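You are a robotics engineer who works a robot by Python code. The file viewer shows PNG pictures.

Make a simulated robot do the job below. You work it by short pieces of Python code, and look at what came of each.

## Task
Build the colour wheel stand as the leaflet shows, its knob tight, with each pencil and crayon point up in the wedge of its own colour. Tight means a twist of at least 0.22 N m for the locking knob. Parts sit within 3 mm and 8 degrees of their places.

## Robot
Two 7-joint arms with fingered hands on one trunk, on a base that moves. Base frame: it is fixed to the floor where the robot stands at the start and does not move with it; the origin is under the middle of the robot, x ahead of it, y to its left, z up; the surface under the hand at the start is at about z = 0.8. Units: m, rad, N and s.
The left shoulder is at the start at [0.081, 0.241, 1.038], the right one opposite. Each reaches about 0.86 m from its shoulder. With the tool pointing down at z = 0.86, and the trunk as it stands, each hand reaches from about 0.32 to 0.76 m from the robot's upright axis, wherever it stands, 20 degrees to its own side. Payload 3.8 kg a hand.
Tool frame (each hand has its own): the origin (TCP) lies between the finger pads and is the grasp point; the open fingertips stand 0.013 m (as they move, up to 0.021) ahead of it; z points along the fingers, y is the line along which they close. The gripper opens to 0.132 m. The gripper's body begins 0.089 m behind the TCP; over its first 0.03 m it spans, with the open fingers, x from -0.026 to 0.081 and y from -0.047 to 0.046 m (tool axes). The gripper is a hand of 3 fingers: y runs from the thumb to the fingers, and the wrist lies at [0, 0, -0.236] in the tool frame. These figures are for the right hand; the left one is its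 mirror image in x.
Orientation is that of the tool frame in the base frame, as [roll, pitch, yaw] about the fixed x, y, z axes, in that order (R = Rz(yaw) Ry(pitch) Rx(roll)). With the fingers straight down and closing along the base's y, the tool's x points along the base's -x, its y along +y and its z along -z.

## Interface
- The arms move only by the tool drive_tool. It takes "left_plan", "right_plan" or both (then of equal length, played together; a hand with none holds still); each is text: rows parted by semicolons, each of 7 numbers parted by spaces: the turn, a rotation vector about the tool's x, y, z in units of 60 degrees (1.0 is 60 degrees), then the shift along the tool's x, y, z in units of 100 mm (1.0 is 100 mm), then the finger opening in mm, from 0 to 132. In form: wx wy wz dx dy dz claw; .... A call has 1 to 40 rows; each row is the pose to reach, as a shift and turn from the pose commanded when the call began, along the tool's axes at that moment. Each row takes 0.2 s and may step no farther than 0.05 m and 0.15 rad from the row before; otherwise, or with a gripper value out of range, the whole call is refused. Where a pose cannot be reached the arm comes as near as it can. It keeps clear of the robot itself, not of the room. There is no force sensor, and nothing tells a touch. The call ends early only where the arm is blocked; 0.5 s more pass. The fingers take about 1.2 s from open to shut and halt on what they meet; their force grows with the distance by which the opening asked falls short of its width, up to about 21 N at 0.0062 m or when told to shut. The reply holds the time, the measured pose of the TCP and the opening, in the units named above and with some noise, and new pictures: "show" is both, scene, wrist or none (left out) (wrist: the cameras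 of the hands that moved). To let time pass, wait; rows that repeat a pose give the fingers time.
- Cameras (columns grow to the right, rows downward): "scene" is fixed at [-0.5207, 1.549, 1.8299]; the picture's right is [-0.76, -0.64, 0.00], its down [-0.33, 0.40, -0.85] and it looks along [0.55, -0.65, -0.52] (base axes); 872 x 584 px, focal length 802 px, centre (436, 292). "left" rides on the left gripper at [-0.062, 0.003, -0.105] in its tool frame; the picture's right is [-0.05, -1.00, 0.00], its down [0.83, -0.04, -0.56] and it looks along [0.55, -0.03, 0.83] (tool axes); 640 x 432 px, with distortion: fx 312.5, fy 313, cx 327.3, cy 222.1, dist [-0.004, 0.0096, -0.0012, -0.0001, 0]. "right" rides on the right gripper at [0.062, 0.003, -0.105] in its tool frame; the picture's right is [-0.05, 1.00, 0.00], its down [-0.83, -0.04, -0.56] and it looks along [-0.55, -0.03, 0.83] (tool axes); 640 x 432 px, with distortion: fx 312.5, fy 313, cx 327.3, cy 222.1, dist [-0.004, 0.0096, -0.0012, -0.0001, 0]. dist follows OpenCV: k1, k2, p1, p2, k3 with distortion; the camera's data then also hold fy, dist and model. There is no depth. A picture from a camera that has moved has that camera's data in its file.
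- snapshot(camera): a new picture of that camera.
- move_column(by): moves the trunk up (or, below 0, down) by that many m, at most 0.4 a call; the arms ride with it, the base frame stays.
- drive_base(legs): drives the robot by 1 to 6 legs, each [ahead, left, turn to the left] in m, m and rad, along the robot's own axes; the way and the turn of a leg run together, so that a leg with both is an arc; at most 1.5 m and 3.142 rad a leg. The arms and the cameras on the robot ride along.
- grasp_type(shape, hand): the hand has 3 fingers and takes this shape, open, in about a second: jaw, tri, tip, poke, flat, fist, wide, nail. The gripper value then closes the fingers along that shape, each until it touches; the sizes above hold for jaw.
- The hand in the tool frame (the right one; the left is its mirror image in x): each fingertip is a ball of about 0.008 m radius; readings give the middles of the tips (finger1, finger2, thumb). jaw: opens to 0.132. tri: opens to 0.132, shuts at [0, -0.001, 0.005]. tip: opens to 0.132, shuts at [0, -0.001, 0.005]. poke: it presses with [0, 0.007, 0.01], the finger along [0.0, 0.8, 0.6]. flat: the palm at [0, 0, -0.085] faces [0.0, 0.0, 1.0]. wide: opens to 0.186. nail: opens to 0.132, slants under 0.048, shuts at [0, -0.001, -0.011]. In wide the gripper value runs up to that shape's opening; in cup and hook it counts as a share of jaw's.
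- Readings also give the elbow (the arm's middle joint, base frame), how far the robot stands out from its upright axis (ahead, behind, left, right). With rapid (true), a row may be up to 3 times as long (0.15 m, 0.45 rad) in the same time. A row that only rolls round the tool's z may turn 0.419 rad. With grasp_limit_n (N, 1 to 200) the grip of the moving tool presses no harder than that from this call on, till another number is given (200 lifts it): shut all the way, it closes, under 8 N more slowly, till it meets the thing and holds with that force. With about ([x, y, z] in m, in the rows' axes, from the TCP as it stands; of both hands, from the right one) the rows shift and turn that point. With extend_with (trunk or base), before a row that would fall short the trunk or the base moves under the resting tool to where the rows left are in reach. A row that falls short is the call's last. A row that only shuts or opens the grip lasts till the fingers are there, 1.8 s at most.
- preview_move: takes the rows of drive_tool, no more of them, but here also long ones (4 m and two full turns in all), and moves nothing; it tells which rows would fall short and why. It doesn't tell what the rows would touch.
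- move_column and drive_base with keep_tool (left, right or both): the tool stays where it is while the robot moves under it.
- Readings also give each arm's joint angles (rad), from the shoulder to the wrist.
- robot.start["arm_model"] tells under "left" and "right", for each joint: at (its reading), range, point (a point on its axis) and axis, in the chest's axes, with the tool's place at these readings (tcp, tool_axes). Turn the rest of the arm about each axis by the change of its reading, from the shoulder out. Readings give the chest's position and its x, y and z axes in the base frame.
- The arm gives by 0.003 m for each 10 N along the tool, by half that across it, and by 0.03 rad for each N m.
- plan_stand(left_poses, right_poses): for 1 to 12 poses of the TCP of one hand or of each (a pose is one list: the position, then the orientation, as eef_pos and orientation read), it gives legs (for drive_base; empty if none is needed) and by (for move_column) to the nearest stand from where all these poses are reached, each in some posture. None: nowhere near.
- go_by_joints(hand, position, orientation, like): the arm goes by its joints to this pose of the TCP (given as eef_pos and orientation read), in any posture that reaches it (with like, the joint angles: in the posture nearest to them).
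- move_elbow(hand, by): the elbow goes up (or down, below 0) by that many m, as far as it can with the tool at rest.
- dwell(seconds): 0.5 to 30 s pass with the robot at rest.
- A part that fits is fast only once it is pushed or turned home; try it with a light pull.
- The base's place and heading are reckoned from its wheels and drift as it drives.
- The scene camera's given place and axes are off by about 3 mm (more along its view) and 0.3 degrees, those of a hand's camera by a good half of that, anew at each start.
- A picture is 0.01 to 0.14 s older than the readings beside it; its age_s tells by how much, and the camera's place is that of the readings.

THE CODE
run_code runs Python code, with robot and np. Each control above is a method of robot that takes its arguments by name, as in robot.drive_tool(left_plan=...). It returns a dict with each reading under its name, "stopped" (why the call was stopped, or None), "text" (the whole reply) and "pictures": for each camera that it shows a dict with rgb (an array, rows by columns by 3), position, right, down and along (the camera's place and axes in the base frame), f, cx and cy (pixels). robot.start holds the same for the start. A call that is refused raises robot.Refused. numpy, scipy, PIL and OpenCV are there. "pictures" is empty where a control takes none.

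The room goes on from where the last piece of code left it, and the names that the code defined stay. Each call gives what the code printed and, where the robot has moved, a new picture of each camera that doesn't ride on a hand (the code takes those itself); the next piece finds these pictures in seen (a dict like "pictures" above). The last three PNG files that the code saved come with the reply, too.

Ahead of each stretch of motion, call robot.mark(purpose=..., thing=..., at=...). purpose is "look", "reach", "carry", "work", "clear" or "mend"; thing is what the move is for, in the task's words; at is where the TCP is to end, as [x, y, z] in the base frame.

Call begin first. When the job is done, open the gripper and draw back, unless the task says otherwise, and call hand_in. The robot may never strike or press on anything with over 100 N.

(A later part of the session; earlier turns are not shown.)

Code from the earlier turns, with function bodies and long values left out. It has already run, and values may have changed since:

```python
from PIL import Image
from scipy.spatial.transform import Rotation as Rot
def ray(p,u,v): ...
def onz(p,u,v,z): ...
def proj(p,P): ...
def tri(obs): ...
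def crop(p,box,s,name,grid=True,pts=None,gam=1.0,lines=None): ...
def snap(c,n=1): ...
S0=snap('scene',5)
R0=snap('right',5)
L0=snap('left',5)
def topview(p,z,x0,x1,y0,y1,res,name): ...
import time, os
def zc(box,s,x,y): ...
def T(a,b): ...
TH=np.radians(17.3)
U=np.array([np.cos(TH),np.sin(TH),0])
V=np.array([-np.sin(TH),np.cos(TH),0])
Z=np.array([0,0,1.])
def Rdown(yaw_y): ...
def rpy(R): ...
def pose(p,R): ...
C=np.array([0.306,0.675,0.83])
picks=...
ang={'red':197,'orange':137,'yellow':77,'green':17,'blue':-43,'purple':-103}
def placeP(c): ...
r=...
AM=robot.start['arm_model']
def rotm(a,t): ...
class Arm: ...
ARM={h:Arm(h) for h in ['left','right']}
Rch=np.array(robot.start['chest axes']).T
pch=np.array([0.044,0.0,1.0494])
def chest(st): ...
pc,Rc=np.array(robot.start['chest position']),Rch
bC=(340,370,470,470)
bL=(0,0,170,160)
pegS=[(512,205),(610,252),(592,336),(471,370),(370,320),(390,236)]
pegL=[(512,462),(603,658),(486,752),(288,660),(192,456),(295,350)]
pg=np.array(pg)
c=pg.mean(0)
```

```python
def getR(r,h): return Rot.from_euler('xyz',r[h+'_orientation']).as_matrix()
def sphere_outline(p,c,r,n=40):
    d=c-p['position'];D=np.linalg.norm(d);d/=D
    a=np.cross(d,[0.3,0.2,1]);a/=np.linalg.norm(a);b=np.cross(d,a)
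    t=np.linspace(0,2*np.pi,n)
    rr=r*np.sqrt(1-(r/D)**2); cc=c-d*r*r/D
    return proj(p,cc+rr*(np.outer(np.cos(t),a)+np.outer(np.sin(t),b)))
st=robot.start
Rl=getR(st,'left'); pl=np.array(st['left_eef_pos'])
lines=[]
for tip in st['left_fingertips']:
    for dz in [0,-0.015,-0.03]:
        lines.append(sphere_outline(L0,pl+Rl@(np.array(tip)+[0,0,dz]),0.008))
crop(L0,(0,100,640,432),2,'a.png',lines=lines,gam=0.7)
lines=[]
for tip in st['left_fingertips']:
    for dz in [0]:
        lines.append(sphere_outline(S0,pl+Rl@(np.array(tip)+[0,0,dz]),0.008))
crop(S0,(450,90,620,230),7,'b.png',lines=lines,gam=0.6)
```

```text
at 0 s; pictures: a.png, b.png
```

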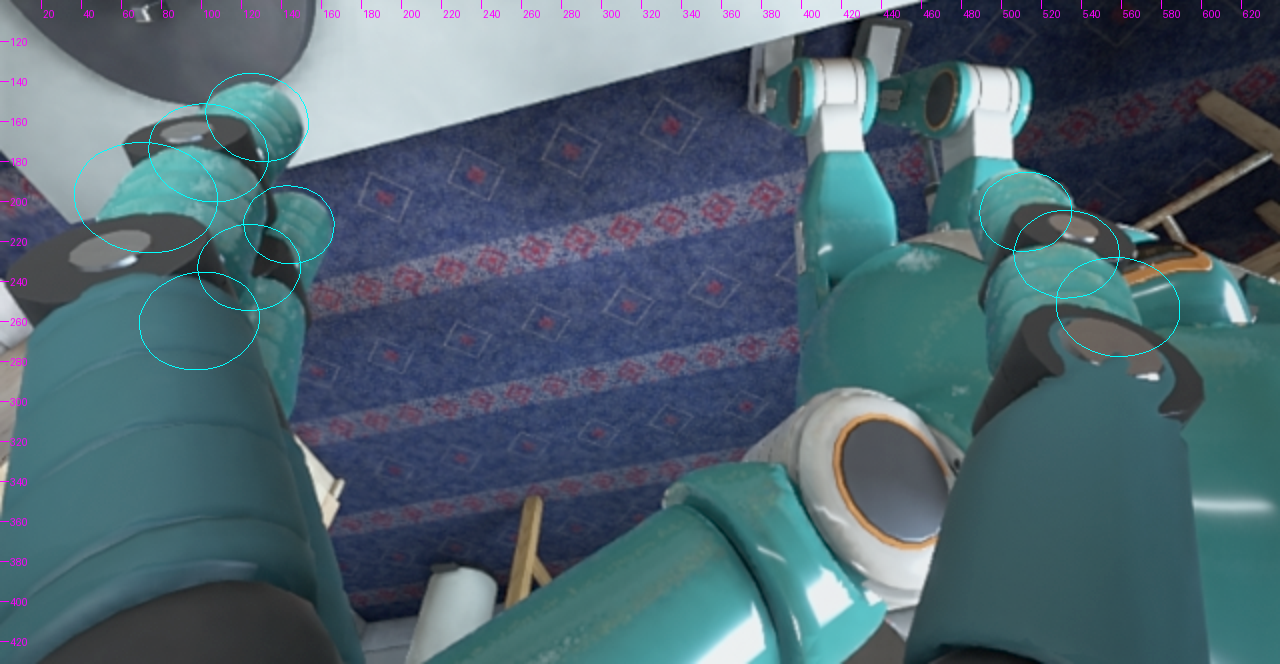

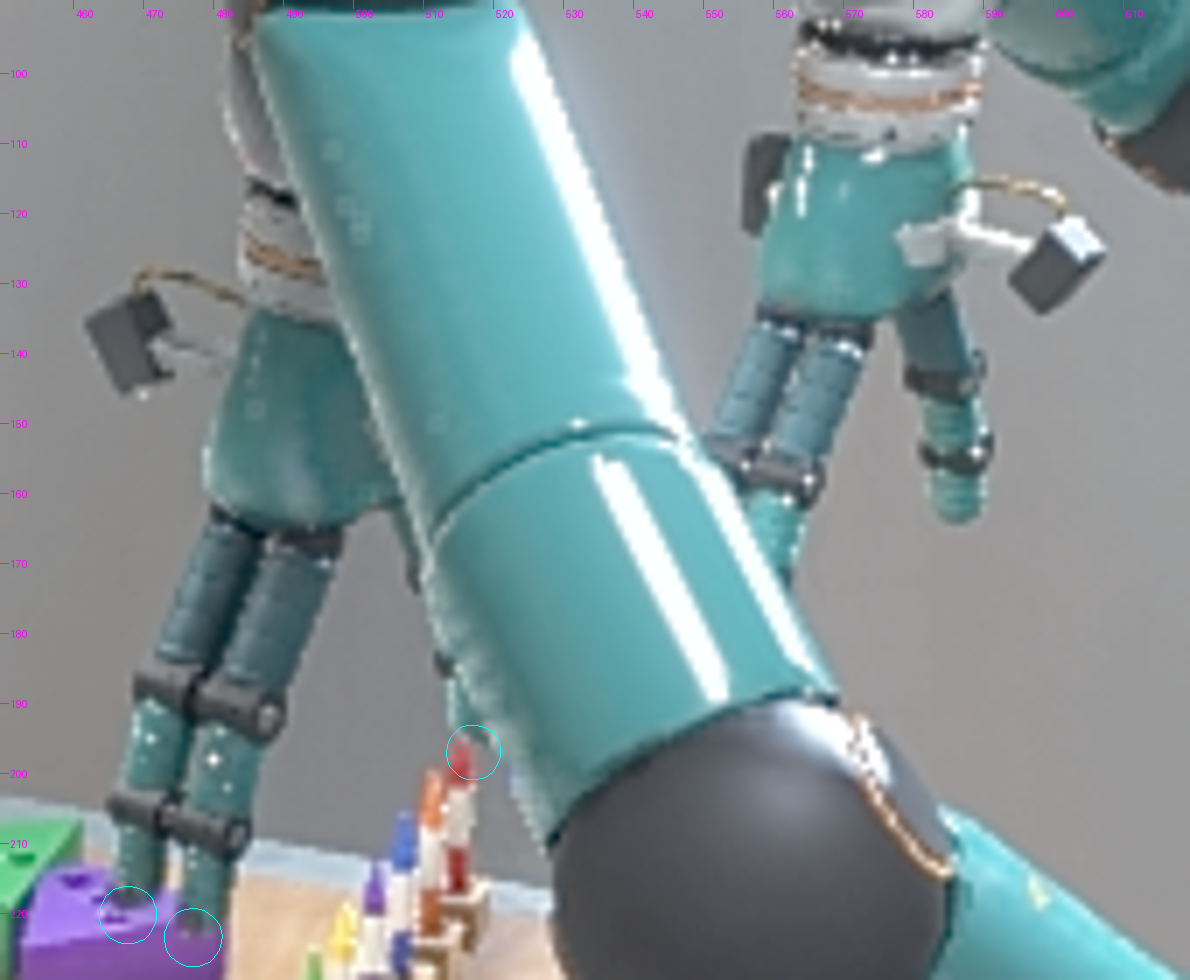

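```python
uv_=lambda P:np.array([P@U,P@V,P[2]])
print('floor corner',uv_(onz(S0,566,444,0.0)),'top corners',uv_(onz(S0,437,523,0.815)),uv_(onz(R0,121,146,0.815)),uv_(onz(R0,462,0,0.815)),uv_(onz(L0,150,183,0.815)),uv_(onz(L0,640,53,0.815)))
crop(S0,(400,250,620,584),3.5,'a.png')
rs=np.random.RandomState(0)
def seeds(h,n=8):
    A=ARM[h]; return [A.at]+[A.rng.mean(1)+(rs.rand(7)-0.5)*(A.rng[:,1]-A.rng[:,0])*0.7 for i in range(n)]
def bestik(h,st,p,R,n=6,verbose=False):
    pc,Rc=chest(st); pp=Rc.T@(np.array(p)-pc); RR=Rc.T@R; out=[]
    for q0 in seeds(h,n):
        q,e,m=ARM[h].ik(pp,RR,q0,it=40)
        if e<0.002:
            el=pc+Rc@ARM[h].fk(q)[2][3]
            out.append((m,q,el))
    out.sort(key=lambda x:-x[0]); return out
C=np.array([0.3047,0.6762,0.8275])
picks={'yellow':([0.675,0.262,0.862],197),'orange':([0.555,0.215,0.862],235),'red':([0.592,0.115,0.862],197),'purple':([0.685,-0.01,0.862],152),'blue':([0.695,0.131,0.862],198),'green':([0.748,-0.012,0.862],200)}
ang={'red':183.5,'orange':123.5,'yellow':63.5,'green':3.5,'blue':-56.5,'purple':-116.5}
def placeP(c): 
    a=np.radians(ang[c]); return C+0.048*np.array([np.cos(a),np.sin(a),0])+[0,0,0.035]
t0=time.time()
for st in [(0.06,0.03,np.radians(-25))]:
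  print(st,uv_(np.array([st[0],st[1],0])))
  for c in picks:
    for nm,p,R in [('pick',picks[c][0],Rdown(picks[c][1])),('place',placeP(c),Rdown(ang[c]))]:
        o=bestik('left',st,p,R)
        print(c,nm,len(o)); 
        for x in o[:3]: print('    ',round(x[0],2),np.degrees(x[1]).round(0),x[2].round(2))
print(time.time()-t0)
```

```text
floor corner [ 0.3515 -0.407  -0.    ] top corners [0.3251 0.7717 0.815 ] [ 0.3398 -0.3686  0.815 ] [0.3359 0.0485 0.815 ] [0.3356 0.5479 0.815 ] [ 0.343  -0.1275  0.815 ]
(0.06, 0.03, np.float64(-0.4363323129985824)) [0.0662 0.0108 0.    ]
yellow pick 6
     0.58 [116. 106. -92. 101. -76.  81.  61.] [0.44 0.45 1.14]
     0.55 [  88.  106.  -62.  101.  103.  -84. -119.] [0.44 0.45 1.12]
     0.53 [-22. 117.  42.  94. -70.  77.  58.] [0.44 0.43 1.15]
yellow place 6
     0.57 [ 118.   96.  107.   76. -107.  -82.  -55.] [0.44 0.45 1.13]
     0.52 [ 109.   95.  112.   77. -104.  -85.  -56.] [0.45 0.45 1.12]
     0.4 [ -37.  124.  -90.   82. -114.  -77.  -52.] [0.43 0.44 1.16]
orange pick 6
     0.36 [-27. 106.  58. 123. 103. -83. -60.] [0.41 0.47 1.13]
     0.36 [-19. 106.  51. 124. 103. -84. -59.] [0.41 0.47 1.12]
     0.33 [  8. 102.  28. 125. -78.  89. 122.] [0.41 0.48 1.1 ]
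orange place 4
     0.52 [ 105.   99.  115.   80. -104.  -85.   -3.] [0.43 0.46 1.12]
     0.23 [-53.  40.  82.  85. -91.  98. -94.] [0.06 0.51 1.06]
     0.22 [-54.  41.  81.  85. -90.  97. -94.] [0.06 0.51 1.06]
red pick 7
     0.43 [126.  94. -95. 119. -77.  80.  92.] [0.49 0.39 1.15]
     0.43 [126.  94. -95. 120. 102. -80. -88.] [0.49 0.39 1.14]
     0.31 [-27. 130.  54. 111. -69.  72.  87.] [0.47 0.37 1.18]
red place 7
     0.5 [ 104.   94.  112.   93. -101.  -87.   48.] [0.45 0.45 1.11]
     0.37 [ -29.  126. -101.   98. -113.  -74.   53.] [0.42 0.44 1.17]
     0.37 [ -28.  126. -102.   98. -113.  -74.   53.] [0.42 0.44 1.17]
purple pick 3
     0.44 [114.  66. -77.  86. -82.  90.  42.] [0.56 0.26 1.1 ]
     0.15 [129. -15.  99.  86. -89. -98. 133.] [ 0.4  -0.08  1.06]
     0.15 [128. -15.  99.  86. -88. -98. 133.] [ 0.4  -0.08  1.06]
purple place 6
     0.52 [ 114.   86.  104.  103. -101.  -85.  106.] [0.48 0.41 1.12]
     0.24 [ -52.   33.   84.  107.   90. -101. -139.] [0.03 0.49 1.04]
     0.24 [ -53.   33.   84.  107.   90. -101. -139.] [0.02 0.49 1.04]
blue pick 7
     0.5 [ 110.   87.  -78.   95.  100.  -86. -104.] [0.51 0.37 1.11]
     0.39 [  97.   85.  -60.   95.   96.  -92. -103.] [0.52 0.37 1.08]
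     0.38 [131.  -2. 106.  95.  85.  91. -23.] [ 0.45 -0.04  1.09]
blue place 5
     0.57 [121.  82. 101. 100.  77.  82.  -6.] [0.5  0.39 1.13]
     0.51 [115.  82. 104. 100.  79.  86.  -6.] [0.5  0.39 1.12]
     0.26 [-51.  40.  83. 104. -90. 100. 105.] [0.06 0.52 1.05]
green pick 3
     0.49 [120.  60. -87.  66. -77.  87.  77.] [0.56 0.22 1.11]
     0.43 [ 116.   60.  -79.   66.   98.  -90. -103.] [0.56 0.22 1.09]
     0.4 [ 114.   59.  -75.   66.   95.  -92. -102.] [0.56 0.22 1.09]
green place 6
     0.58 [122.  87. 103.  87.  75.  82.  63.] [0.48 0.41 1.13]
     0.57 [ 120.   87.  104.   87. -104.  -83. -117.] [0.48 0.41 1.13]
     0.28 [-50.  47.  81.  91.  89. -99. -21.] [0.1  0.53 1.05]
5.013134717941284
at 0 s; pictures: a.png
```

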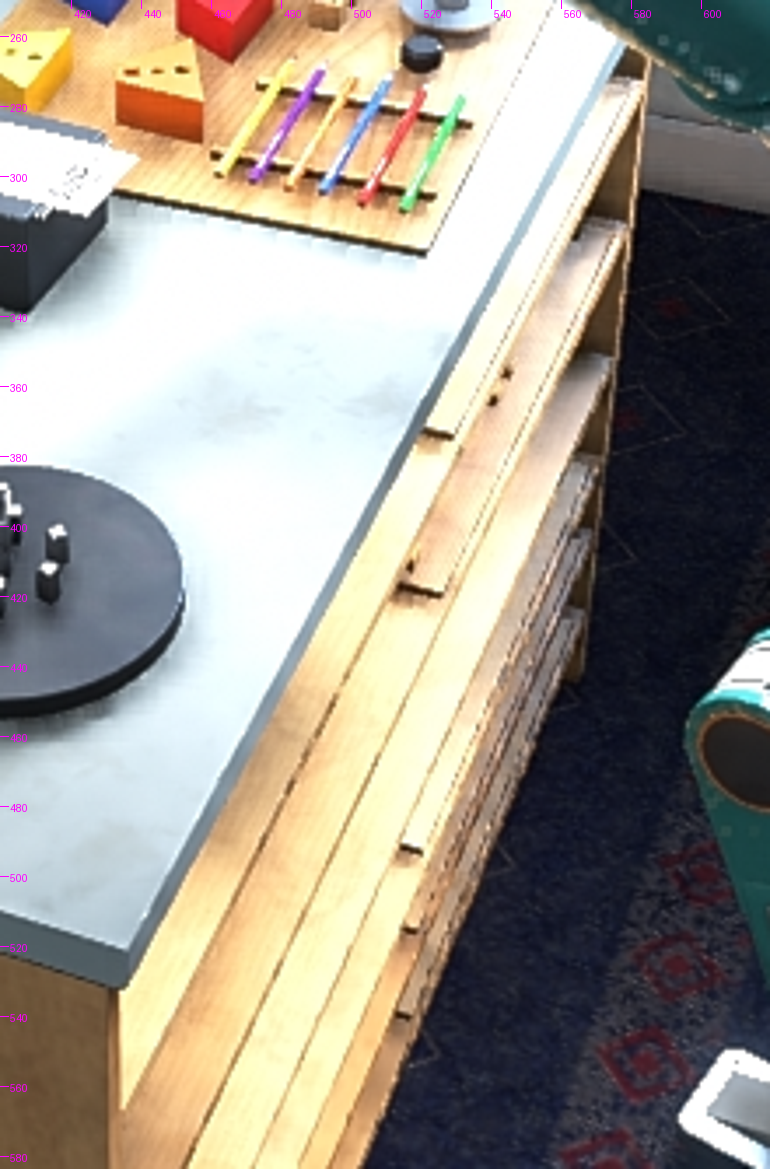

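```python
from scipy.spatial.transform import Slerp
def follow(h,st,way,q0,n=8):
    # way: list of (p,R) world; returns per-waypoint q, min margin, max err
    pc,Rc=chest(st); q=np.array(q0); out=[]
    t,R,_,_=ARM[h].fk(q); p0=pc+Rc@t; R0_=Rc@R
    for p,R in way:
        w=Rot.from_matrix(R@R0_.T).as_rotvec(); mm=9;me=0
        for s in np.linspace(0,1,n+1)[1:]:
            ps=p0+(np.array(p)-p0)*s; Rs=Rot.from_rotvec(w*s).as_matrix()@R0_
            q,e,m=ARM[h].ik(Rc.T@(ps-pc),Rc.T@Rs,q,it=12); mm=min(mm,m); me=max(me,e)
        out.append((q.copy(),mm,me,pc+Rc@ARM[h].fk(q)[2][3])); p0=np.array(p);R0_=R
    return out
def show(o,names=None):
    for i,(q,m,e,el) in enumerate(o): print('   ',names[i] if names else i,np.degrees(q).round(0),'m %.2f e %.3f'%(m,e),el.round(2))
for st in [(0.0,0.24,np.radians(45)),(0.0,0.22,np.radians(60))]:
  print(st,uv_(np.array([st[0],st[1],0])))
  for c in picks:
    p,y=picks[c]; p=np.array(p); d=(ang[c]-y+180)%360-180
    for dd in ([d] if abs(d)<100 else [d,d-360*np.sign(d)]):
        way=[(p+[0,0,0.1],Rdown(y)),(p,Rdown(y)),((p+placeP(c))/2+[0,0,0.12],Rdown(y+dd/2)),(placeP(c)+[0,0,0.06],Rdown(y+dd)),(placeP(c),Rdown(y+dd))]
        o=follow('right',st,way,ARM['right'].at); print(c,dd); show([o[1],o[3],o[4]])
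```

```text
(0.0, 0.24, np.float64(0.7853981633974483)) [0.0714 0.2291 0.    ]
yellow -133.5
    0 [  85.   98.  -53.   94.  100.  -89. -132.] m 0.26 e 0.000 [0.52 0.01 1.1 ]
    1 [134.  15. -80.  45. 103. -95.  40.] m 0.33 e 0.000 [0.37 0.42 1.13]
    2 [126.  15. -77.  49.  96. -92.  42.] m 0.36 e 0.000 [0.38 0.43 1.09]
yellow 226.5
    0 [  85.   98.  -53.   94.  100.  -89. -132.] m 0.26 e 0.000 [0.52 0.01 1.1 ]
    1 [ 145.   14. -110.   45.  -48.   83. -146.] m 0.00 e 0.400 [0.34 0.42 1.17]
    2 [ 130.   16.  -87.   49.  -75.   87. -138.] m 0.48 e 0.000 [0.38 0.42 1.11]
orange -111.5
    0 [ 101.  117.  -75.  125.  104.  -79. -158.] m 0.24 e 0.000 [ 0.46 -0.07  1.15]
    1 [135.  14. -80.  50. 104. -94. -13.] m 0.34 e 0.000 [0.36 0.43 1.13]
    2 [127.  13. -78.  54.  97. -91. -11.] m 0.37 e 0.000 [0.37 0.43 1.09]
orange 248.5
    0 [ 101.  117.  -75.  125.  104.  -79. -158.] m 0.24 e 0.000 [ 0.46 -0.07  1.15]
    1 [ 127.   18.  -67.   68.  -90.   98. -172.] m 0.00 e 0.572 [0.39 0.42 1.1 ]
    2 [ 125.   20.  -75.   67.  -87.   91. -172.] m 0.00 e 0.086 [0.4  0.41 1.09]
red -13.5
    0 [ 105.  130.  -86.  119.  105.  -77. -141.] m 0.28 e 0.000 [ 0.41 -0.11  1.16]
    1 [134.  21. -79.  69. 105. -92. -61.] m 0.31 e 0.000 [0.39 0.41 1.14]
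    2 [128.  20. -80.  72.  99. -88. -59.] m 0.40 e 0.000 [0.4  0.41 1.1 ]
purple 91.5
    0 [ 103.  130.  -94.   90.  111.  -77. -126.] m 0.28 e 0.000 [ 0.41 -0.11  1.16]
    1 [ 131.   30.  -77.   82.  104.  -92. -117.] m 0.22 e 0.000 [0.44 0.38 1.14]
    2 [ 126.   29.  -79.   85.   99.  -88. -116.] m 0.40 e 0.000 [0.44 0.38 1.11]
blue 105.5
    0 [ 101.  116.  -83.   94.  107.  -80. -152.] m 0.32 e 0.000 [ 0.47 -0.06  1.14]
    1 [ 120.   31.  -61.   85.   90. -104. -172.] m 0.00 e 0.051 [0.46 0.37 1.08]
    2 [ 120.   33.  -72.   87.   91.  -93. -172.] m 0.00 e 0.051 [0.46 0.36 1.08]
blue -254.5
    0 [ 101.  116.  -83.   94.  107.  -80. -152.] m 0.32 e 0.000 [ 0.47 -0.06  1.14]
    1 [ 151.   32. -112.   79.  131.  -72.  165.] m 0.12 e 0.000 [0.4  0.35 1.23]
    2 [ 140.   33. -103.   81.  117.  -73.  172.] m 0.00 e 0.000 [0.43 0.36 1.17]
green 163.5
    0 [ 154.  125. -127.   75.   93.  -90. -172.] m 0.00 e 0.042 [ 0.45 -0.09  1.09]
    1 [ 131.   45.  -79.  105.   94.  -84. -172.] m 0.00 e 0.394 [0.49 0.31 1.15]
    2 [ 140.   25. -107.   65.  -57.   74.  -79.] m 0.00 e 0.420 [0.4  0.39 1.16]
green -196.5
    0 [ 154.  125. -127.   75.   93.  -90. -172.] m 0.00 e 0.042 [ 0.45 -0.09  1.09]
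    1 [132.  27. -81.  62. 104. -93. 105.] m 0.22 e 0.000 [0.42 0.39 1.14]
    2 [126.  26. -80.  65.  99. -89. 107.] m 0.39 e 0.000 [0.43 0.39 1.1 ]
(0.0, 0.22, np.float64(1.0471975511965976)) [0.0654 0.21   0.    ]
yellow -133.5
    0 [ 103.  123.  -86.  102.  107.  -78. -135.] m 0.32 e 0.000 [0.51 0.02 1.15]
    1 [129.  39. -81.  66. 103. -93.  52.] m 0.27 e 0.000 [0.43 0.44 1.13]
    2 [123.  38. -81.  69.  98. -89.  54.] m 0.38 e 0.000 [0.44 0.44 1.1 ]
yellow 226.5
    0 [ 103.  123.  -86.  102.  107.  -78. -135.] m 0.32 e 0.000 [0.51 0.02 1.15]
    1 [ 150.   34. -123.   66.  -42.   74. -140.] m 0.00 e 0.422 [0.38 0.43 1.22]
    2 [ 127.   39.  -89.   69.  -75.   85. -127.] m 0.46 e 0.000 [0.43 0.44 1.12]
orange -111.5
    0 [ 109.  141.  -90.  131.  104.  -78. -162.] m 0.10 e 0.000 [ 0.44 -0.06  1.16]
    1 [-49. 147.  96.  91. 105. -79.   5.] m 0.00 e 0.282 [0.51 0.28 1.15]
    2 [-57. 147.  96.  96.  97. -75.   5.] m 0.00 e 0.281 [0.52 0.28 1.13]
orange 248.5
    0 [ 109.  141.  -90.  131.  104.  -78. -162.] m 0.10 e 0.000 [ 0.44 -0.06  1.16]
    1 [ 124.  -23.   61.   64.  164. -115. -165.] m 0.00 e 0.970 [0.17 0.5  1.04]
    2 [ 132.  -11.  147.    2.  164. -108.  -26.] m 0.00 e 0.571 [0.22 0.5  1.06]
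red -13.5
    0 [  80.  147.  -85.  121.  117.  -61. -151.] m 0.00 e 0.047 [ 0.41 -0.04  1.23]
    1 [-52. 147. 101.  98. 103. -82. -50.] m 0.00 e 0.245 [0.51 0.28 1.15]
    2 [-58. 147. 100. 102.  99. -76. -50.] m 0.00 e 0.244 [0.52 0.28 1.13]
purple 91.5
    0 [  89.  147. -102.   91.  124.  -67. -137.] m 0.00 e 0.025 [ 0.41 -0.06  1.2 ]
    1 [ -47.  147.   95.  100.  108.  -81. -112.] m 0.00 e 0.176 [0.51 0.28 1.16]
    2 [ -50.  147.   89.  104.  104.  -74. -112.] m 0.00 e 0.177 [0.51 0.28 1.15]
blue 105.5
    0 [ 108.  137.  -97.   98.  108.  -78. -156.] m 0.16 e 0.000 [ 0.46 -0.04  1.15]
    1 [ 114.   49.  -58.   93.   93. -106. -172.] m 0.00 e 0.010 [0.49 0.4  1.08]
    2 [ 110.   50.  -64.   96.   90.  -98. -172.] m 0.00 e 0.010 [0.5  0.39 1.06]
blue -254.5
    0 [ 108.  137.  -97.   98.  108.  -78. -156.] m 0.16 e 0.000 [ 0.46 -0.04  1.15]
    1 [-47. 147.  91.  91. 111. -82. 172.] m 0.00 e 0.138 [0.51 0.28 1.16]
    2 [-50. 147.  86.  95. 108. -74. 172.] m 0.00 e 0.138 [0.51 0.28 1.15]
green 163.5
    0 [ 134.  145. -108.   80.   91.  -92. -172.] m 0.00 e 0.060 [ 0.44 -0.07  1.08]
    1 [ 119.   49.  -64.  112.   90. -102. -172.] m 0.00 e 0.342 [0.48 0.4  1.1 ]
    2 [ 166.   32. -147.  119.   68.  -10. -172.] m 0.00 e 0.343 [0.34 0.4  1.29]
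green -196.5
    0 [ 134.  145. -108.   80.   91.  -92. -172.] m 0.00 e 0.060 [ 0.44 -0.07  1.08]
    1 [-54. 147. 100.  88. 103. -85. 116.] m 0.00 e 0.193 [0.52 0.28 1.14]
    2 [-54. 147.  90.  91. 103. -75. 116.] m 0.00 e 0.191 [0.52 0.28 1.14]
at 0 s; pictures: none, as the robot has not moved
```

```python
def Rg(yaw_y,tilt=0,tx=0):
    # tilt>0: wrist leans to tool +x side ; tx>0: wrist leans to tool +y side
    return Rdown(yaw_y)@rotm(np.array([0,1.,0]),-np.radians(tilt))@rotm(np.array([1.,0,0]),np.radians(tx))
R=Rg(0,20,0); print(-R[:,2], -Rg(0,0,20)[:,2])
tilts={'yellow':-15,'orange':20,'red':20,'purple':20,'blue':20,'green':-10}
qf=np.radians([95,100,-65,95,-80,88,45])
for st in [(-0.005,0.30,np.radians(35)),(0.0,0.28,np.radians(40))]:
  pc,Rc=chest(st); print(st,uv_(np.array([st[0],st[1],0])),pc+Rc@np.array([0.0341,-0.2325,0.0335]))
  for c in picks:
    p,y=picks[c]; p=np.array(p); d=(ang[c]-y+180)%360-180; t=tilts[c]
    for dd in ([d] if (abs(d)<100 or c in('blue','green')) else [d,d-360*np.sign(d)]):
        way=[(p+[0,0,0.08],Rg(y,t)),(p,Rg(y,t))]+[(p+(placeP(c)-p)*s+[0,0,0.1],Rg(y+dd*s,t)) for s in (0.33,0.66,1)]+[(placeP(c),Rg(y+dd,t))]
        o=follow('right',st,way,qf); print(c,dd); show([o[1],o[3],o[4],o[5]])
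  for hd in (-30,-45,-60):
    a=np.radians(hd); d=np.array([np.cos(a),np.sin(a),0]); p=C*[1,1,0]-0.17*d+[0,0,0.93]
    for nm,R in (('down30',Rg(hd-90,-30)),('horiz',Rg(hd+90,90))):
        print(hd,nm,R[:,2].round(2),(R@[-0.062,0,-0.105]).round(3)); 
        show(follow('left',st,[(p,R)],ARM['left'].at,n=20))
```

```text
[-0.      0.342   0.9397] [ 0.342  -0.      0.9397]
(-0.005, 0.3, np.float64(0.6108652381980153)) [0.0844 0.2879 0.    ] [0.2021 0.1612 1.0621]
yellow -133.5
    0 [115.  84. -87.  90. -88.  95.  48.] m 0.25 e 0.000 [0.51 0.06 1.12]
    1 [ 148.   43. -111.   73.  -39.   87.  154.] m 0.23 e 0.000 [0.45 0.29 1.22]
    2 [ 167.   10. -147.   63.   17.   66.  172.] m 0.00 e 0.074 [0.29 0.4  1.26]
    3 [ 159.    7. -147.   67.   16.   55.  172.] m 0.00 e 0.072 [0.31 0.42 1.22]
yellow 226.5
    0 [115.  84. -87.  90. -88.  95.  48.] m 0.25 e 0.000 [0.51 0.06 1.12]
    1 [129.  58. -74. 103. -81.  83. -56.] m 0.39 e 0.000 [0.51 0.22 1.15]
    2 [ 133.   20.  -72.   56.  -69.   91. -141.] m 0.42 e 0.000 [0.41 0.4  1.13]
    3 [ 123.   20.  -75.   63.  -76.   82. -140.] m 0.44 e 0.000 [0.42 0.4  1.08]
orange -111.5
    0 [ 86. 110. -63. 106. -56.  80.  -3.] m 0.42 e 0.000 [ 0.43 -0.06  1.13]
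    1 [132.  58. -74. 120. -84.  79. 147.] m 0.31 e 0.000 [0.5  0.21 1.17]
    2 [ 168.   12. -115.   76.  -50.   63.  172.] m 0.00 e 0.002 [0.28 0.4  1.28]
    3 [ 169.    1. -130.   80.  -41.   45.  172.] m 0.00 e 0.002 [0.24 0.42 1.25]
orange 248.5
    0 [ 86. 110. -63. 106. -56.  80.  -3.] m 0.42 e 0.000 [ 0.43 -0.06  1.13]
    1 [ 146.   35.  -92.   91.  -65.  101. -102.] m 0.22 e 0.000 [0.43 0.33 1.22]
    2 [ 142.   16.  -78.   80.  -90.   91. -172.] m 0.00 e 0.022 [0.37 0.41 1.17]
    3 [ 134.   13.  -86.   81.  -95.   83. -171.] m 0.00 e 0.018 [0.38 0.43 1.13]
red -13.5
    0 [ 82. 126. -74. 103. -46.  65.   8.] m 0.33 e 0.000 [ 0.36 -0.09  1.18]
    1 [118.  69. -59. 128. -77.  81. 115.] m 0.23 e 0.000 [0.52 0.14 1.13]
    2 [135.  31. -73.  98. -85.  77. 130.] m 0.32 e 0.000 [0.44 0.35 1.16]
    3 [126.  29. -79. 102. -97.  71. 135.] m 0.63 e 0.000 [0.45 0.36 1.1 ]
purple 91.5
    0 [ 78. 126. -82.  83. -38.  58.  27.] m 0.33 e 0.000 [ 0.36 -0.09  1.18]
    1 [103.  82. -45. 123. -66.  86.  73.] m 0.34 e 0.000 [0.51 0.06 1.1 ]
    2 [129.  37. -70.  91. -66.  82.  55.] m 0.39 e 0.000 [0.47 0.33 1.13]
    3 [121.  36. -77.  95. -73.  72.  55.] m 0.60 e 0.000 [0.48 0.33 1.09]
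blue 105.5
    0 [ 84. 107. -67.  75. -52.  79.   4.] m 0.43 e 0.000 [ 0.44 -0.05  1.12]
    1 [127.  67. -79.  94. -54.  94.   5.] m 0.34 e 0.000 [0.51 0.16 1.15]
    2 [141.  25. -92.  59. -46.  98. -25.] m 0.30 e 0.000 [0.41 0.38 1.18]
    3 [129.  24. -88.  65. -57.  91. -22.] m 0.31 e 0.000 [0.43 0.38 1.11]
green 163.5
    0 [ 87. 106. -70.  68. -82.  84.   1.] m 0.35 e 0.000 [ 0.44 -0.05  1.12]
    1 [126.  73. -72. 115. -79.  92. -22.] m 0.28 e 0.000 [0.51 0.13 1.15]
    2 [135.  31. -77.  78. -76.  85. -71.] m 0.42 e 0.000 [0.44 0.35 1.16]
    3 [127.  30. -82.  84. -83.  77. -68.] m 0.54 e 0.000 [0.46 0.36 1.11]
-30 down30 [ 0.43 -0.25 -0.87] [-0.092  0.053  0.06 ]
    0 [ 75. 125. -45. 130. -46.  52.  48.] m 0.04 e 0.000 [-0.24  0.78  1.19]
-30 horiz [ 0.87 -0.5  -0.  ] [-0.091  0.053  0.062]
    0 [ 169.  147. -147.  120.  -25.   54. -172.] m 0.00 e 0.060 [-0.3   0.75  0.98]
-45 down30 [ 0.35 -0.35 -0.87] [-0.075  0.075  0.06 ]
    0 [  9. 111.  24. 110. -47.  68.  34.] m 0.04 e 0.000 [-0.19  0.82  1.14]
-45 horiz [ 0.71 -0.71 -0.  ] [-0.074  0.074  0.062]
    0 [ 170.  143. -147.  111.  -21.   66. -172.] m 0.00 e 0.109 [-0.29  0.76  1.  ]
-60 down30 [ 0.25 -0.43 -0.87] [-0.053  0.092  0.06 ]
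    0 [-20. 128.  43.  90. -32.  72.   6.] m 0.04 e 0.000 [-0.12  0.82  1.18]
-60 horiz [ 0.5  -0.87 -0.  ] [-0.052  0.091  0.062]
    0 [ 170.  128. -147.  104.  -11.   72. -172.] m 0.00 e 0.198 [-0.25  0.8   1.06]
(0.0, 0.28, np.float64(0.6981317007977318)) [0.0833 0.2673 0.    ] [0.2185 0.1598 1.0621]
yellow -133.5
    0 [111.  90. -82.  94. -88.  96.  51.] m 0.23 e 0.000 [0.52 0.06 1.12]
    1 [ 149.   47. -113.   76.  -39.   85.  157.] m 0.22 e 0.000 [0.47 0.29 1.23]
    2 [ 166.   14. -147.   65.   15.   64.  172.] m 0.00 e 0.092 [0.31 0.4  1.27]
    3 [ 158.   11. -147.   69.   15.   53.  172.] m 0.00 e 0.090 [0.32 0.42 1.23]
yellow 226.5
    0 [111.  90. -82.  94. -88.  96.  51.] m 0.23 e 0.000 [0.52 0.06 1.12]
    1 [128.  61. -73. 105. -81.  84. -53.] m 0.37 e 0.000 [0.52 0.22 1.15]
    2 [ 132.   24.  -73.   58.  -69.   90. -139.] m 0.44 e 0.000 [0.42 0.4  1.14]
    3 [ 122.   24.  -75.   64.  -76.   82. -138.] m 0.45 e 0.000 [0.44 0.4  1.08]
orange -111.5
    0 [ 81. 117. -63. 110. -52.  75.  -4.] m 0.49 e 0.000 [ 0.44 -0.06  1.15]
    1 [132.  61. -74. 121. -85.  80. 150.] m 0.27 e 0.000 [0.52 0.22 1.17]
    2 [ 168.   12. -120.   75.  -47.   62.  172.] m 0.00 e 0.002 [0.28 0.4  1.28]
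    3 [ 168.    2. -134.   79.  -38.   45.  172.] m 0.00 e 0.002 [0.24 0.43 1.25]
orange 248.5
    0 [ 81. 117. -63. 110. -52.  75.  -4.] m 0.49 e 0.000 [ 0.44 -0.06  1.15]
    1 [ 145.   38.  -93.   91.  -65.  101. -100.] m 0.21 e 0.000 [0.44 0.34 1.21]
    2 [ 141.   18.  -79.   78.  -90.   92. -172.] m 0.00 e 0.015 [0.38 0.42 1.17]
    3 [ 133.   16.  -85.   80.  -96.   85. -170.] m 0.00 e 0.011 [0.39 0.43 1.12]
red -13.5
    0 [ 85. 132. -81. 108. -45.  63.   7.] m 0.22 e 0.000 [ 0.37 -0.09  1.19]
    1 [116.  72. -56. 129. -78.  83. 119.] m 0.19 e 0.000 [0.54 0.16 1.12]
    2 [134.  34. -74.  98. -85.  78. 132.] m 0.30 e 0.000 [0.45 0.36 1.16]
    3 [125.  31. -79. 102. -97.  72. 137.] m 0.61 e 0.000 [0.46 0.37 1.1 ]
purple 91.5
    0 [ 82. 133. -90.  87. -36.  56.  26.] m 0.20 e 0.000 [ 0.37 -0.09  1.19]
    1 [ 95.  83. -36. 126. -67.  88.  78.] m 0.22 e 0.000 [0.53 0.07 1.08]
    2 [127.  40. -69.  92. -67.  82.  58.] m 0.35 e 0.000 [0.48 0.33 1.13]
    3 [120.  39. -76.  96. -74.  72.  58.] m 0.60 e 0.000 [0.49 0.33 1.09]
blue 105.5
    0 [ 77. 115. -67.  80. -46.  74.   3.] m 0.51 e 0.000 [ 0.45 -0.05  1.14]
    1 [124.  71. -75.  97. -55.  94.   9.] m 0.33 e 0.000 [0.53 0.17 1.14]
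    2 [139.  29. -91.  61. -47.  97. -22.] m 0.31 e 0.000 [0.42 0.38 1.17]
    3 [128.  28. -88.  66. -57.  91. -20.] m 0.32 e 0.000 [0.45 0.39 1.11]
green 163.5
    0 [ 76. 114. -67.  73. -75.  79.   3.] m 0.41 e 0.000 [ 0.45 -0.05  1.14]
    1 [123.  77. -69. 117. -79.  94. -19.] m 0.25 e 0.000 [0.53 0.13 1.15]
    2 [134.  35. -77.  79. -77.  86. -68.] m 0.39 e 0.000 [0.45 0.36 1.16]
    3 [126.  34. -82.  85. -84.  77. -65.] m 0.53 e 0.000 [0.47 0.36 1.11]
-30 down30 [ 0.43 -0.25 -0.87] [-0.092  0.053  0.06 ]
    0 [  3. 108.  35. 119. -56.  64.  55.] m 0.04 e 0.000 [-0.24  0.79  1.13]
-30 horiz [ 0.87 -0.5  -0.  ] [-0.091  0.053  0.062]
    0 [ 170.  147. -147.  119.  -25.   54. -172.] m 0.00 e 0.070 [-0.33  0.7   0.98]
-45 down30 [ 0.35 -0.35 -0.87] [-0.075  0.075  0.06 ]
    0 [-16. 123.  43. 100. -38.  65.  23.] m 0.04 e 0.000 [-0.18  0.79  1.18]
-45 horiz [ 0.71 -0.71 -0.  ] [-0.074  0.074  0.062]
    0 [ 170.  134. -147.  111.  -16.   63. -172.] m 0.00 e 0.153 [-0.31  0.74  1.03]
-60 down30 [ 0.25 -0.43 -0.87] [-0.053  0.092  0.06 ]
    0 [-32. 136.  53.  80. -29.  75.   1.] m 0.04 e 0.000 [-0.1   0.79  1.18]
-60 horiz [ 0.5  -0.87 -0.  ] [-0.052  0.091  0.062]
    0 [  60.   49.   11.   64.  -49.  110. -163.] m 0.03 e 0.000 [-0.07  0.79  0.87]
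at 0 s; pictures: none, as the robot has not moved
```

```python
robot.mark(purpose='reach',thing='yellow wedge',at=[0.675,0.262,0.96])
r=robot.drive_base(legs=[[-0.008,0.303,0],[0,0,0.611]])
print(r['text']); last=r
```

```text
clock: 7.0
left_eef_pos: [0.3211, 0.5971, 1.1426]
left_orientation: [-3.139, 0.0, -3.137]
left_grip_width: 0.1315
left_shape: jaw
left_fingertips: [[-0.012, 0.0738, 0.0052], [0.011, 0.074, 0.0047], [-0.0002, -0.0753, 0.0044]]
left_joint angles: [0.869, 2.22, 0.321, 1.777, -0.759, 2.009, -0.935]
left_elbow: [0.0987, 0.7327, 1.2328]
right_eef_pos: [0.3645, 0.2475, 1.0884]
right_orientation: [3.141, 0.001, -3.138]
right_grip_width: 0.1319
right_shape: jaw
right_fingertips: [[0.0114, 0.0737, 0.005], [-0.0121, 0.0738, 0.0059], [0.0, -0.0748, 0.004]]
right_joint angles: [2.375, 0.674, -0.888, 1.705, 2.032, -2.011, 0.173]
right_elbow: [0.3863, -0.0167, 1.1875]
trunk travel left (down, up): [-0.35, 0.132]
robot x, y, heading: [-0.0067, 0.2375, -0.004]
stands out: [0.459, 0.28, 0.577, 0.319]
chest position: [0.0399, 0.2365, 1.0492]
chest axes: [[0.874, 0.0026, -0.4859], [-0.003, 1.0, 0.0], [0.4859, 0.0015, 0.874]]
stopped in leg 1: the robot was blocked (the scanner: something stands in the base's way); the commanded pose is now the measured one
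at 7 s; pictures: scene
```

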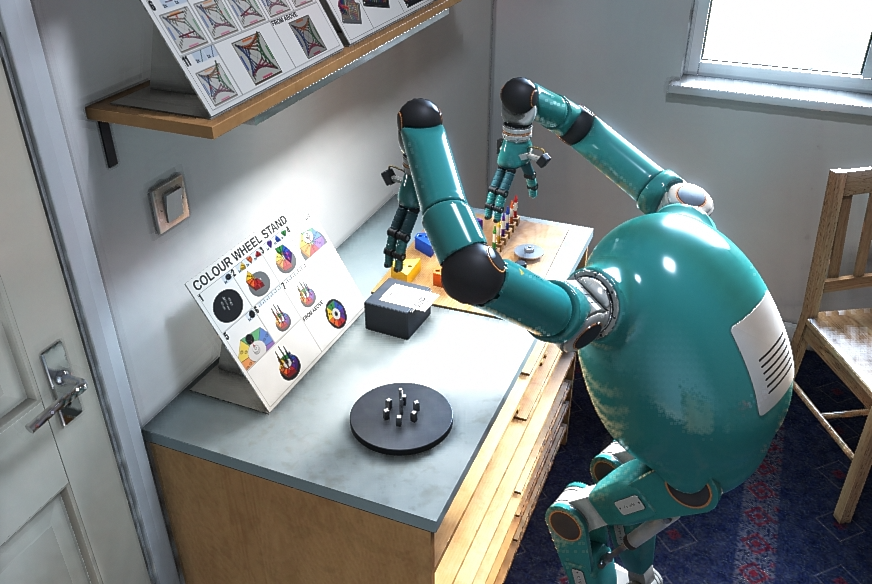

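```python
S1=snap('scene',3); R1=snap('right',4); L1=snap('left',4)
Image.fromarray(R1['rgb']).resize((1280,864),Image.BICUBIC).save('a.png')
Image.fromarray(L1['rgb']).resize((1280,864),Image.BICUBIC).save('b.png')
st1=last
robot.mark(purpose='reach',thing='yellow wedge',at=[0.675,0.262,0.96])
r=robot.drive_base(legs=[[-0.012,0.04,0.735]])
print(r['text']); last=r
```

```text
clock: 9.4
left_eef_pos: [-0.0289, 0.756, 1.1423]
left_orientation: [3.141, -0.001, -2.405]
left_grip_width: 0.1315
left_shape: jaw
left_fingertips: [[-0.012, 0.0738, 0.0052], [0.011, 0.074, 0.0047], [-0.0002, -0.0753, 0.0044]]
left_joint angles: [0.869, 2.22, 0.321, 1.777, -0.759, 2.009, -0.935]
left_elbow: [-0.2877, 0.7103, 1.2356]
right_eef_pos: [0.2376, 0.5254, 1.0867]
right_orientation: [3.141, 0.0, -2.404]
right_grip_width: 0.1319
right_shape: jaw
right_fingertips: [[0.0114, 0.0737, 0.005], [-0.0121, 0.0738, 0.0059], [0.0, -0.0748, 0.004]]
right_joint angles: [2.375, 0.674, -0.888, 1.705, 2.032, -2.011, 0.173]
right_elbow: [0.4306, 0.3439, 1.1866]
trunk travel left (down, up): [-0.35, 0.132]
robot x, y, heading: [-0.0311, 0.272, 0.737]
stands out: [0.459, 0.28, 0.576, 0.319]
chest position: [0.0031, 0.2989, 1.0506]
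chest axes: [[0.6469, 0.5876, -0.486], [-0.6723, 0.7403, 0.0002], [0.3599, 0.3266, 0.874]]
at 9 s; pictures: scene, a.png, b.png
```

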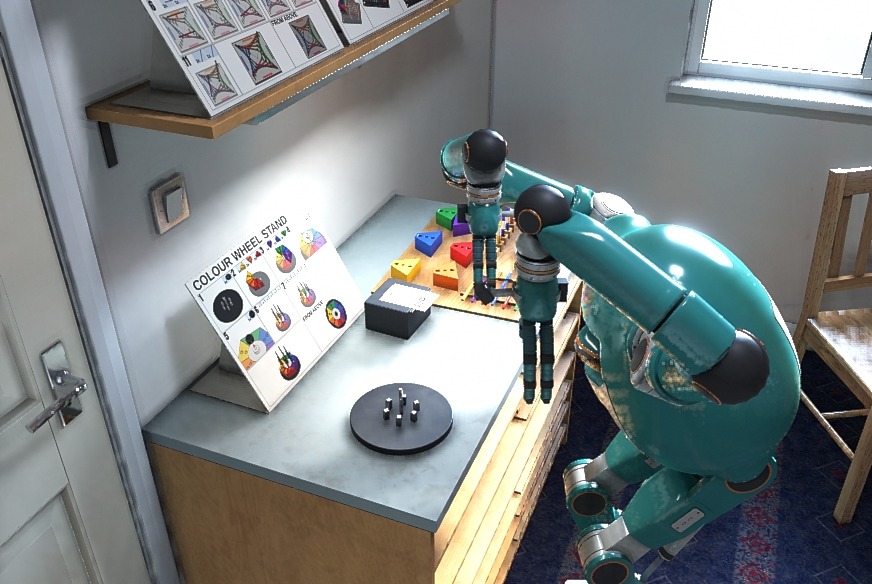

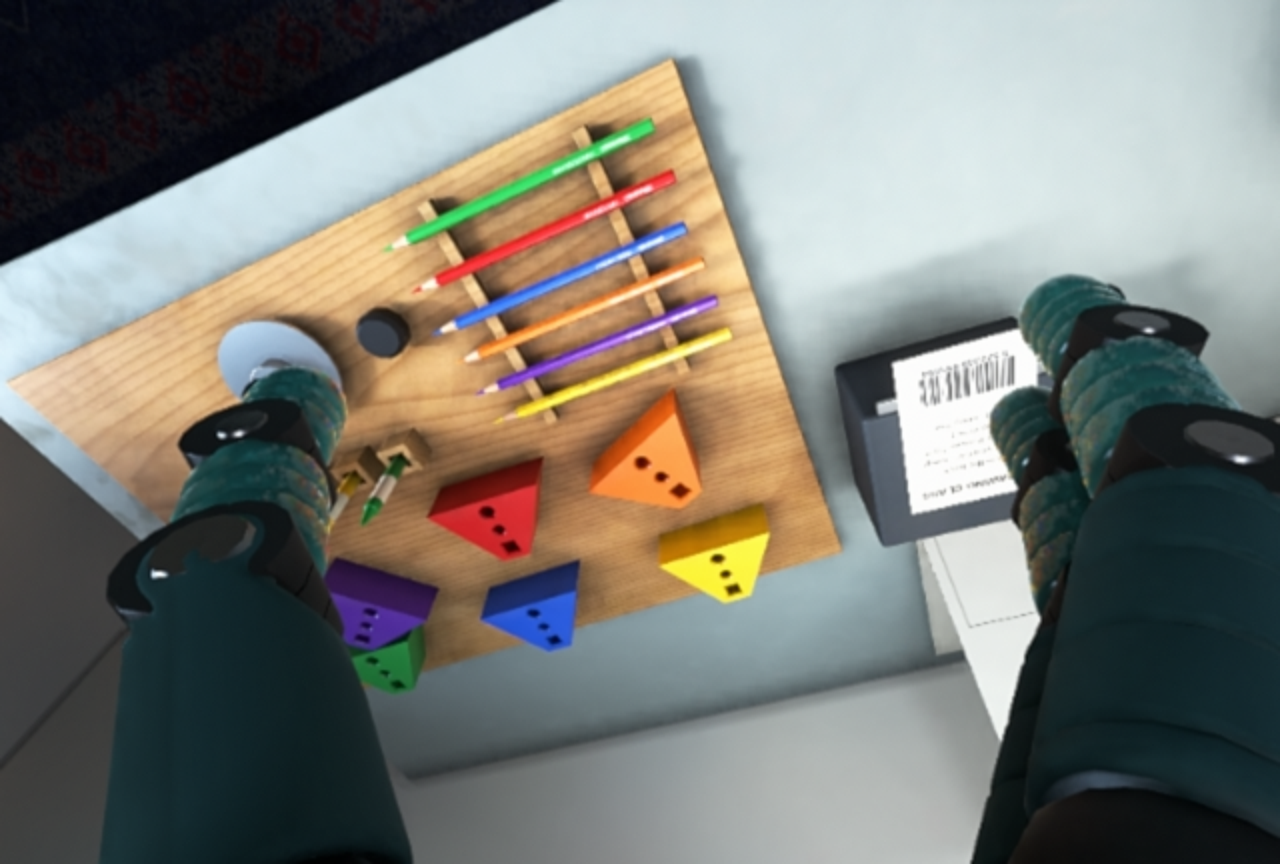

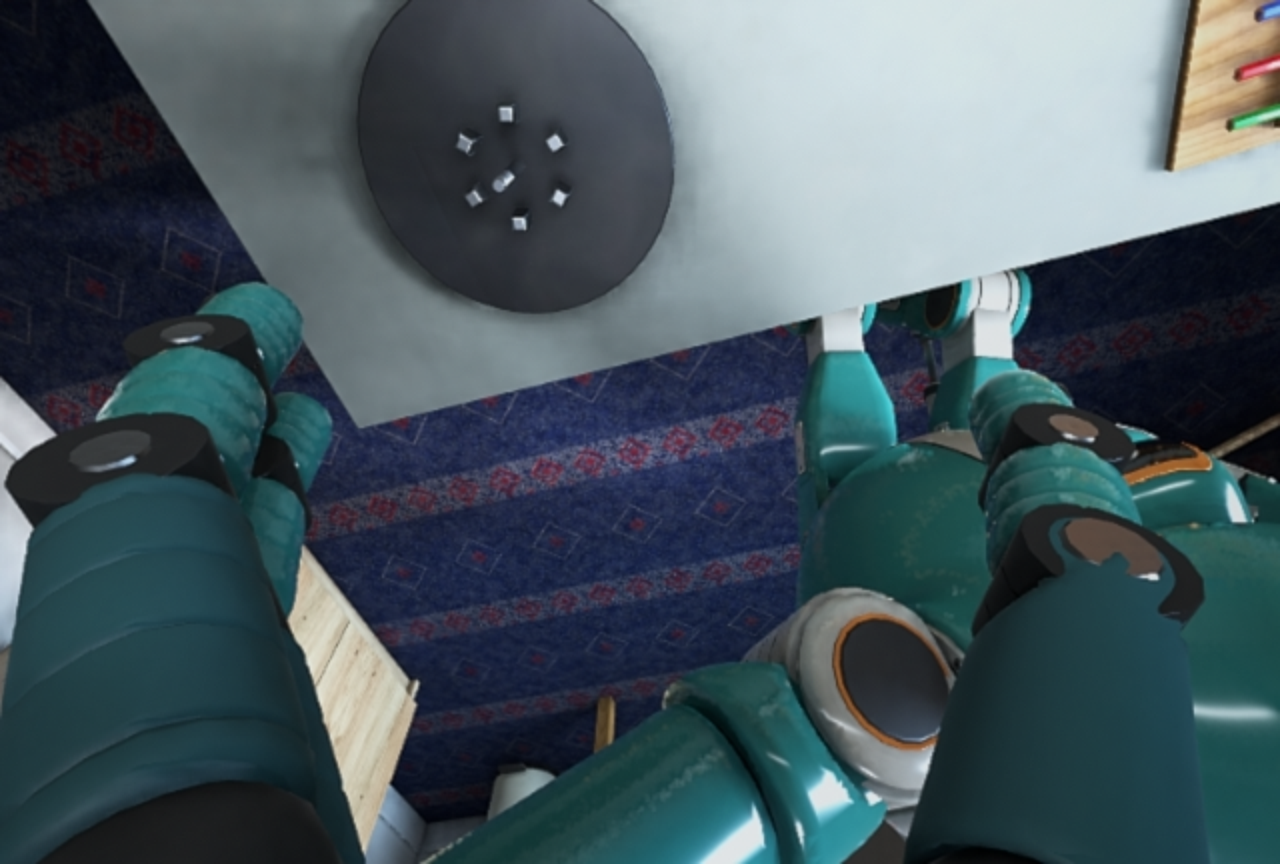

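```python
R2=snap('right',6); S2=snap('scene',3); st2=last
Image.fromarray(R2['rgb']).resize((1280,864),Image.BICUBIC).save('a.png')
crop(R2,(150,200,450,432),4,'b.png')
crop(L1,(215,40,305,130),12,'c.png',gam=0.7)
```

```text
at 9 s; pictures: a.png, b.png, c.png
```

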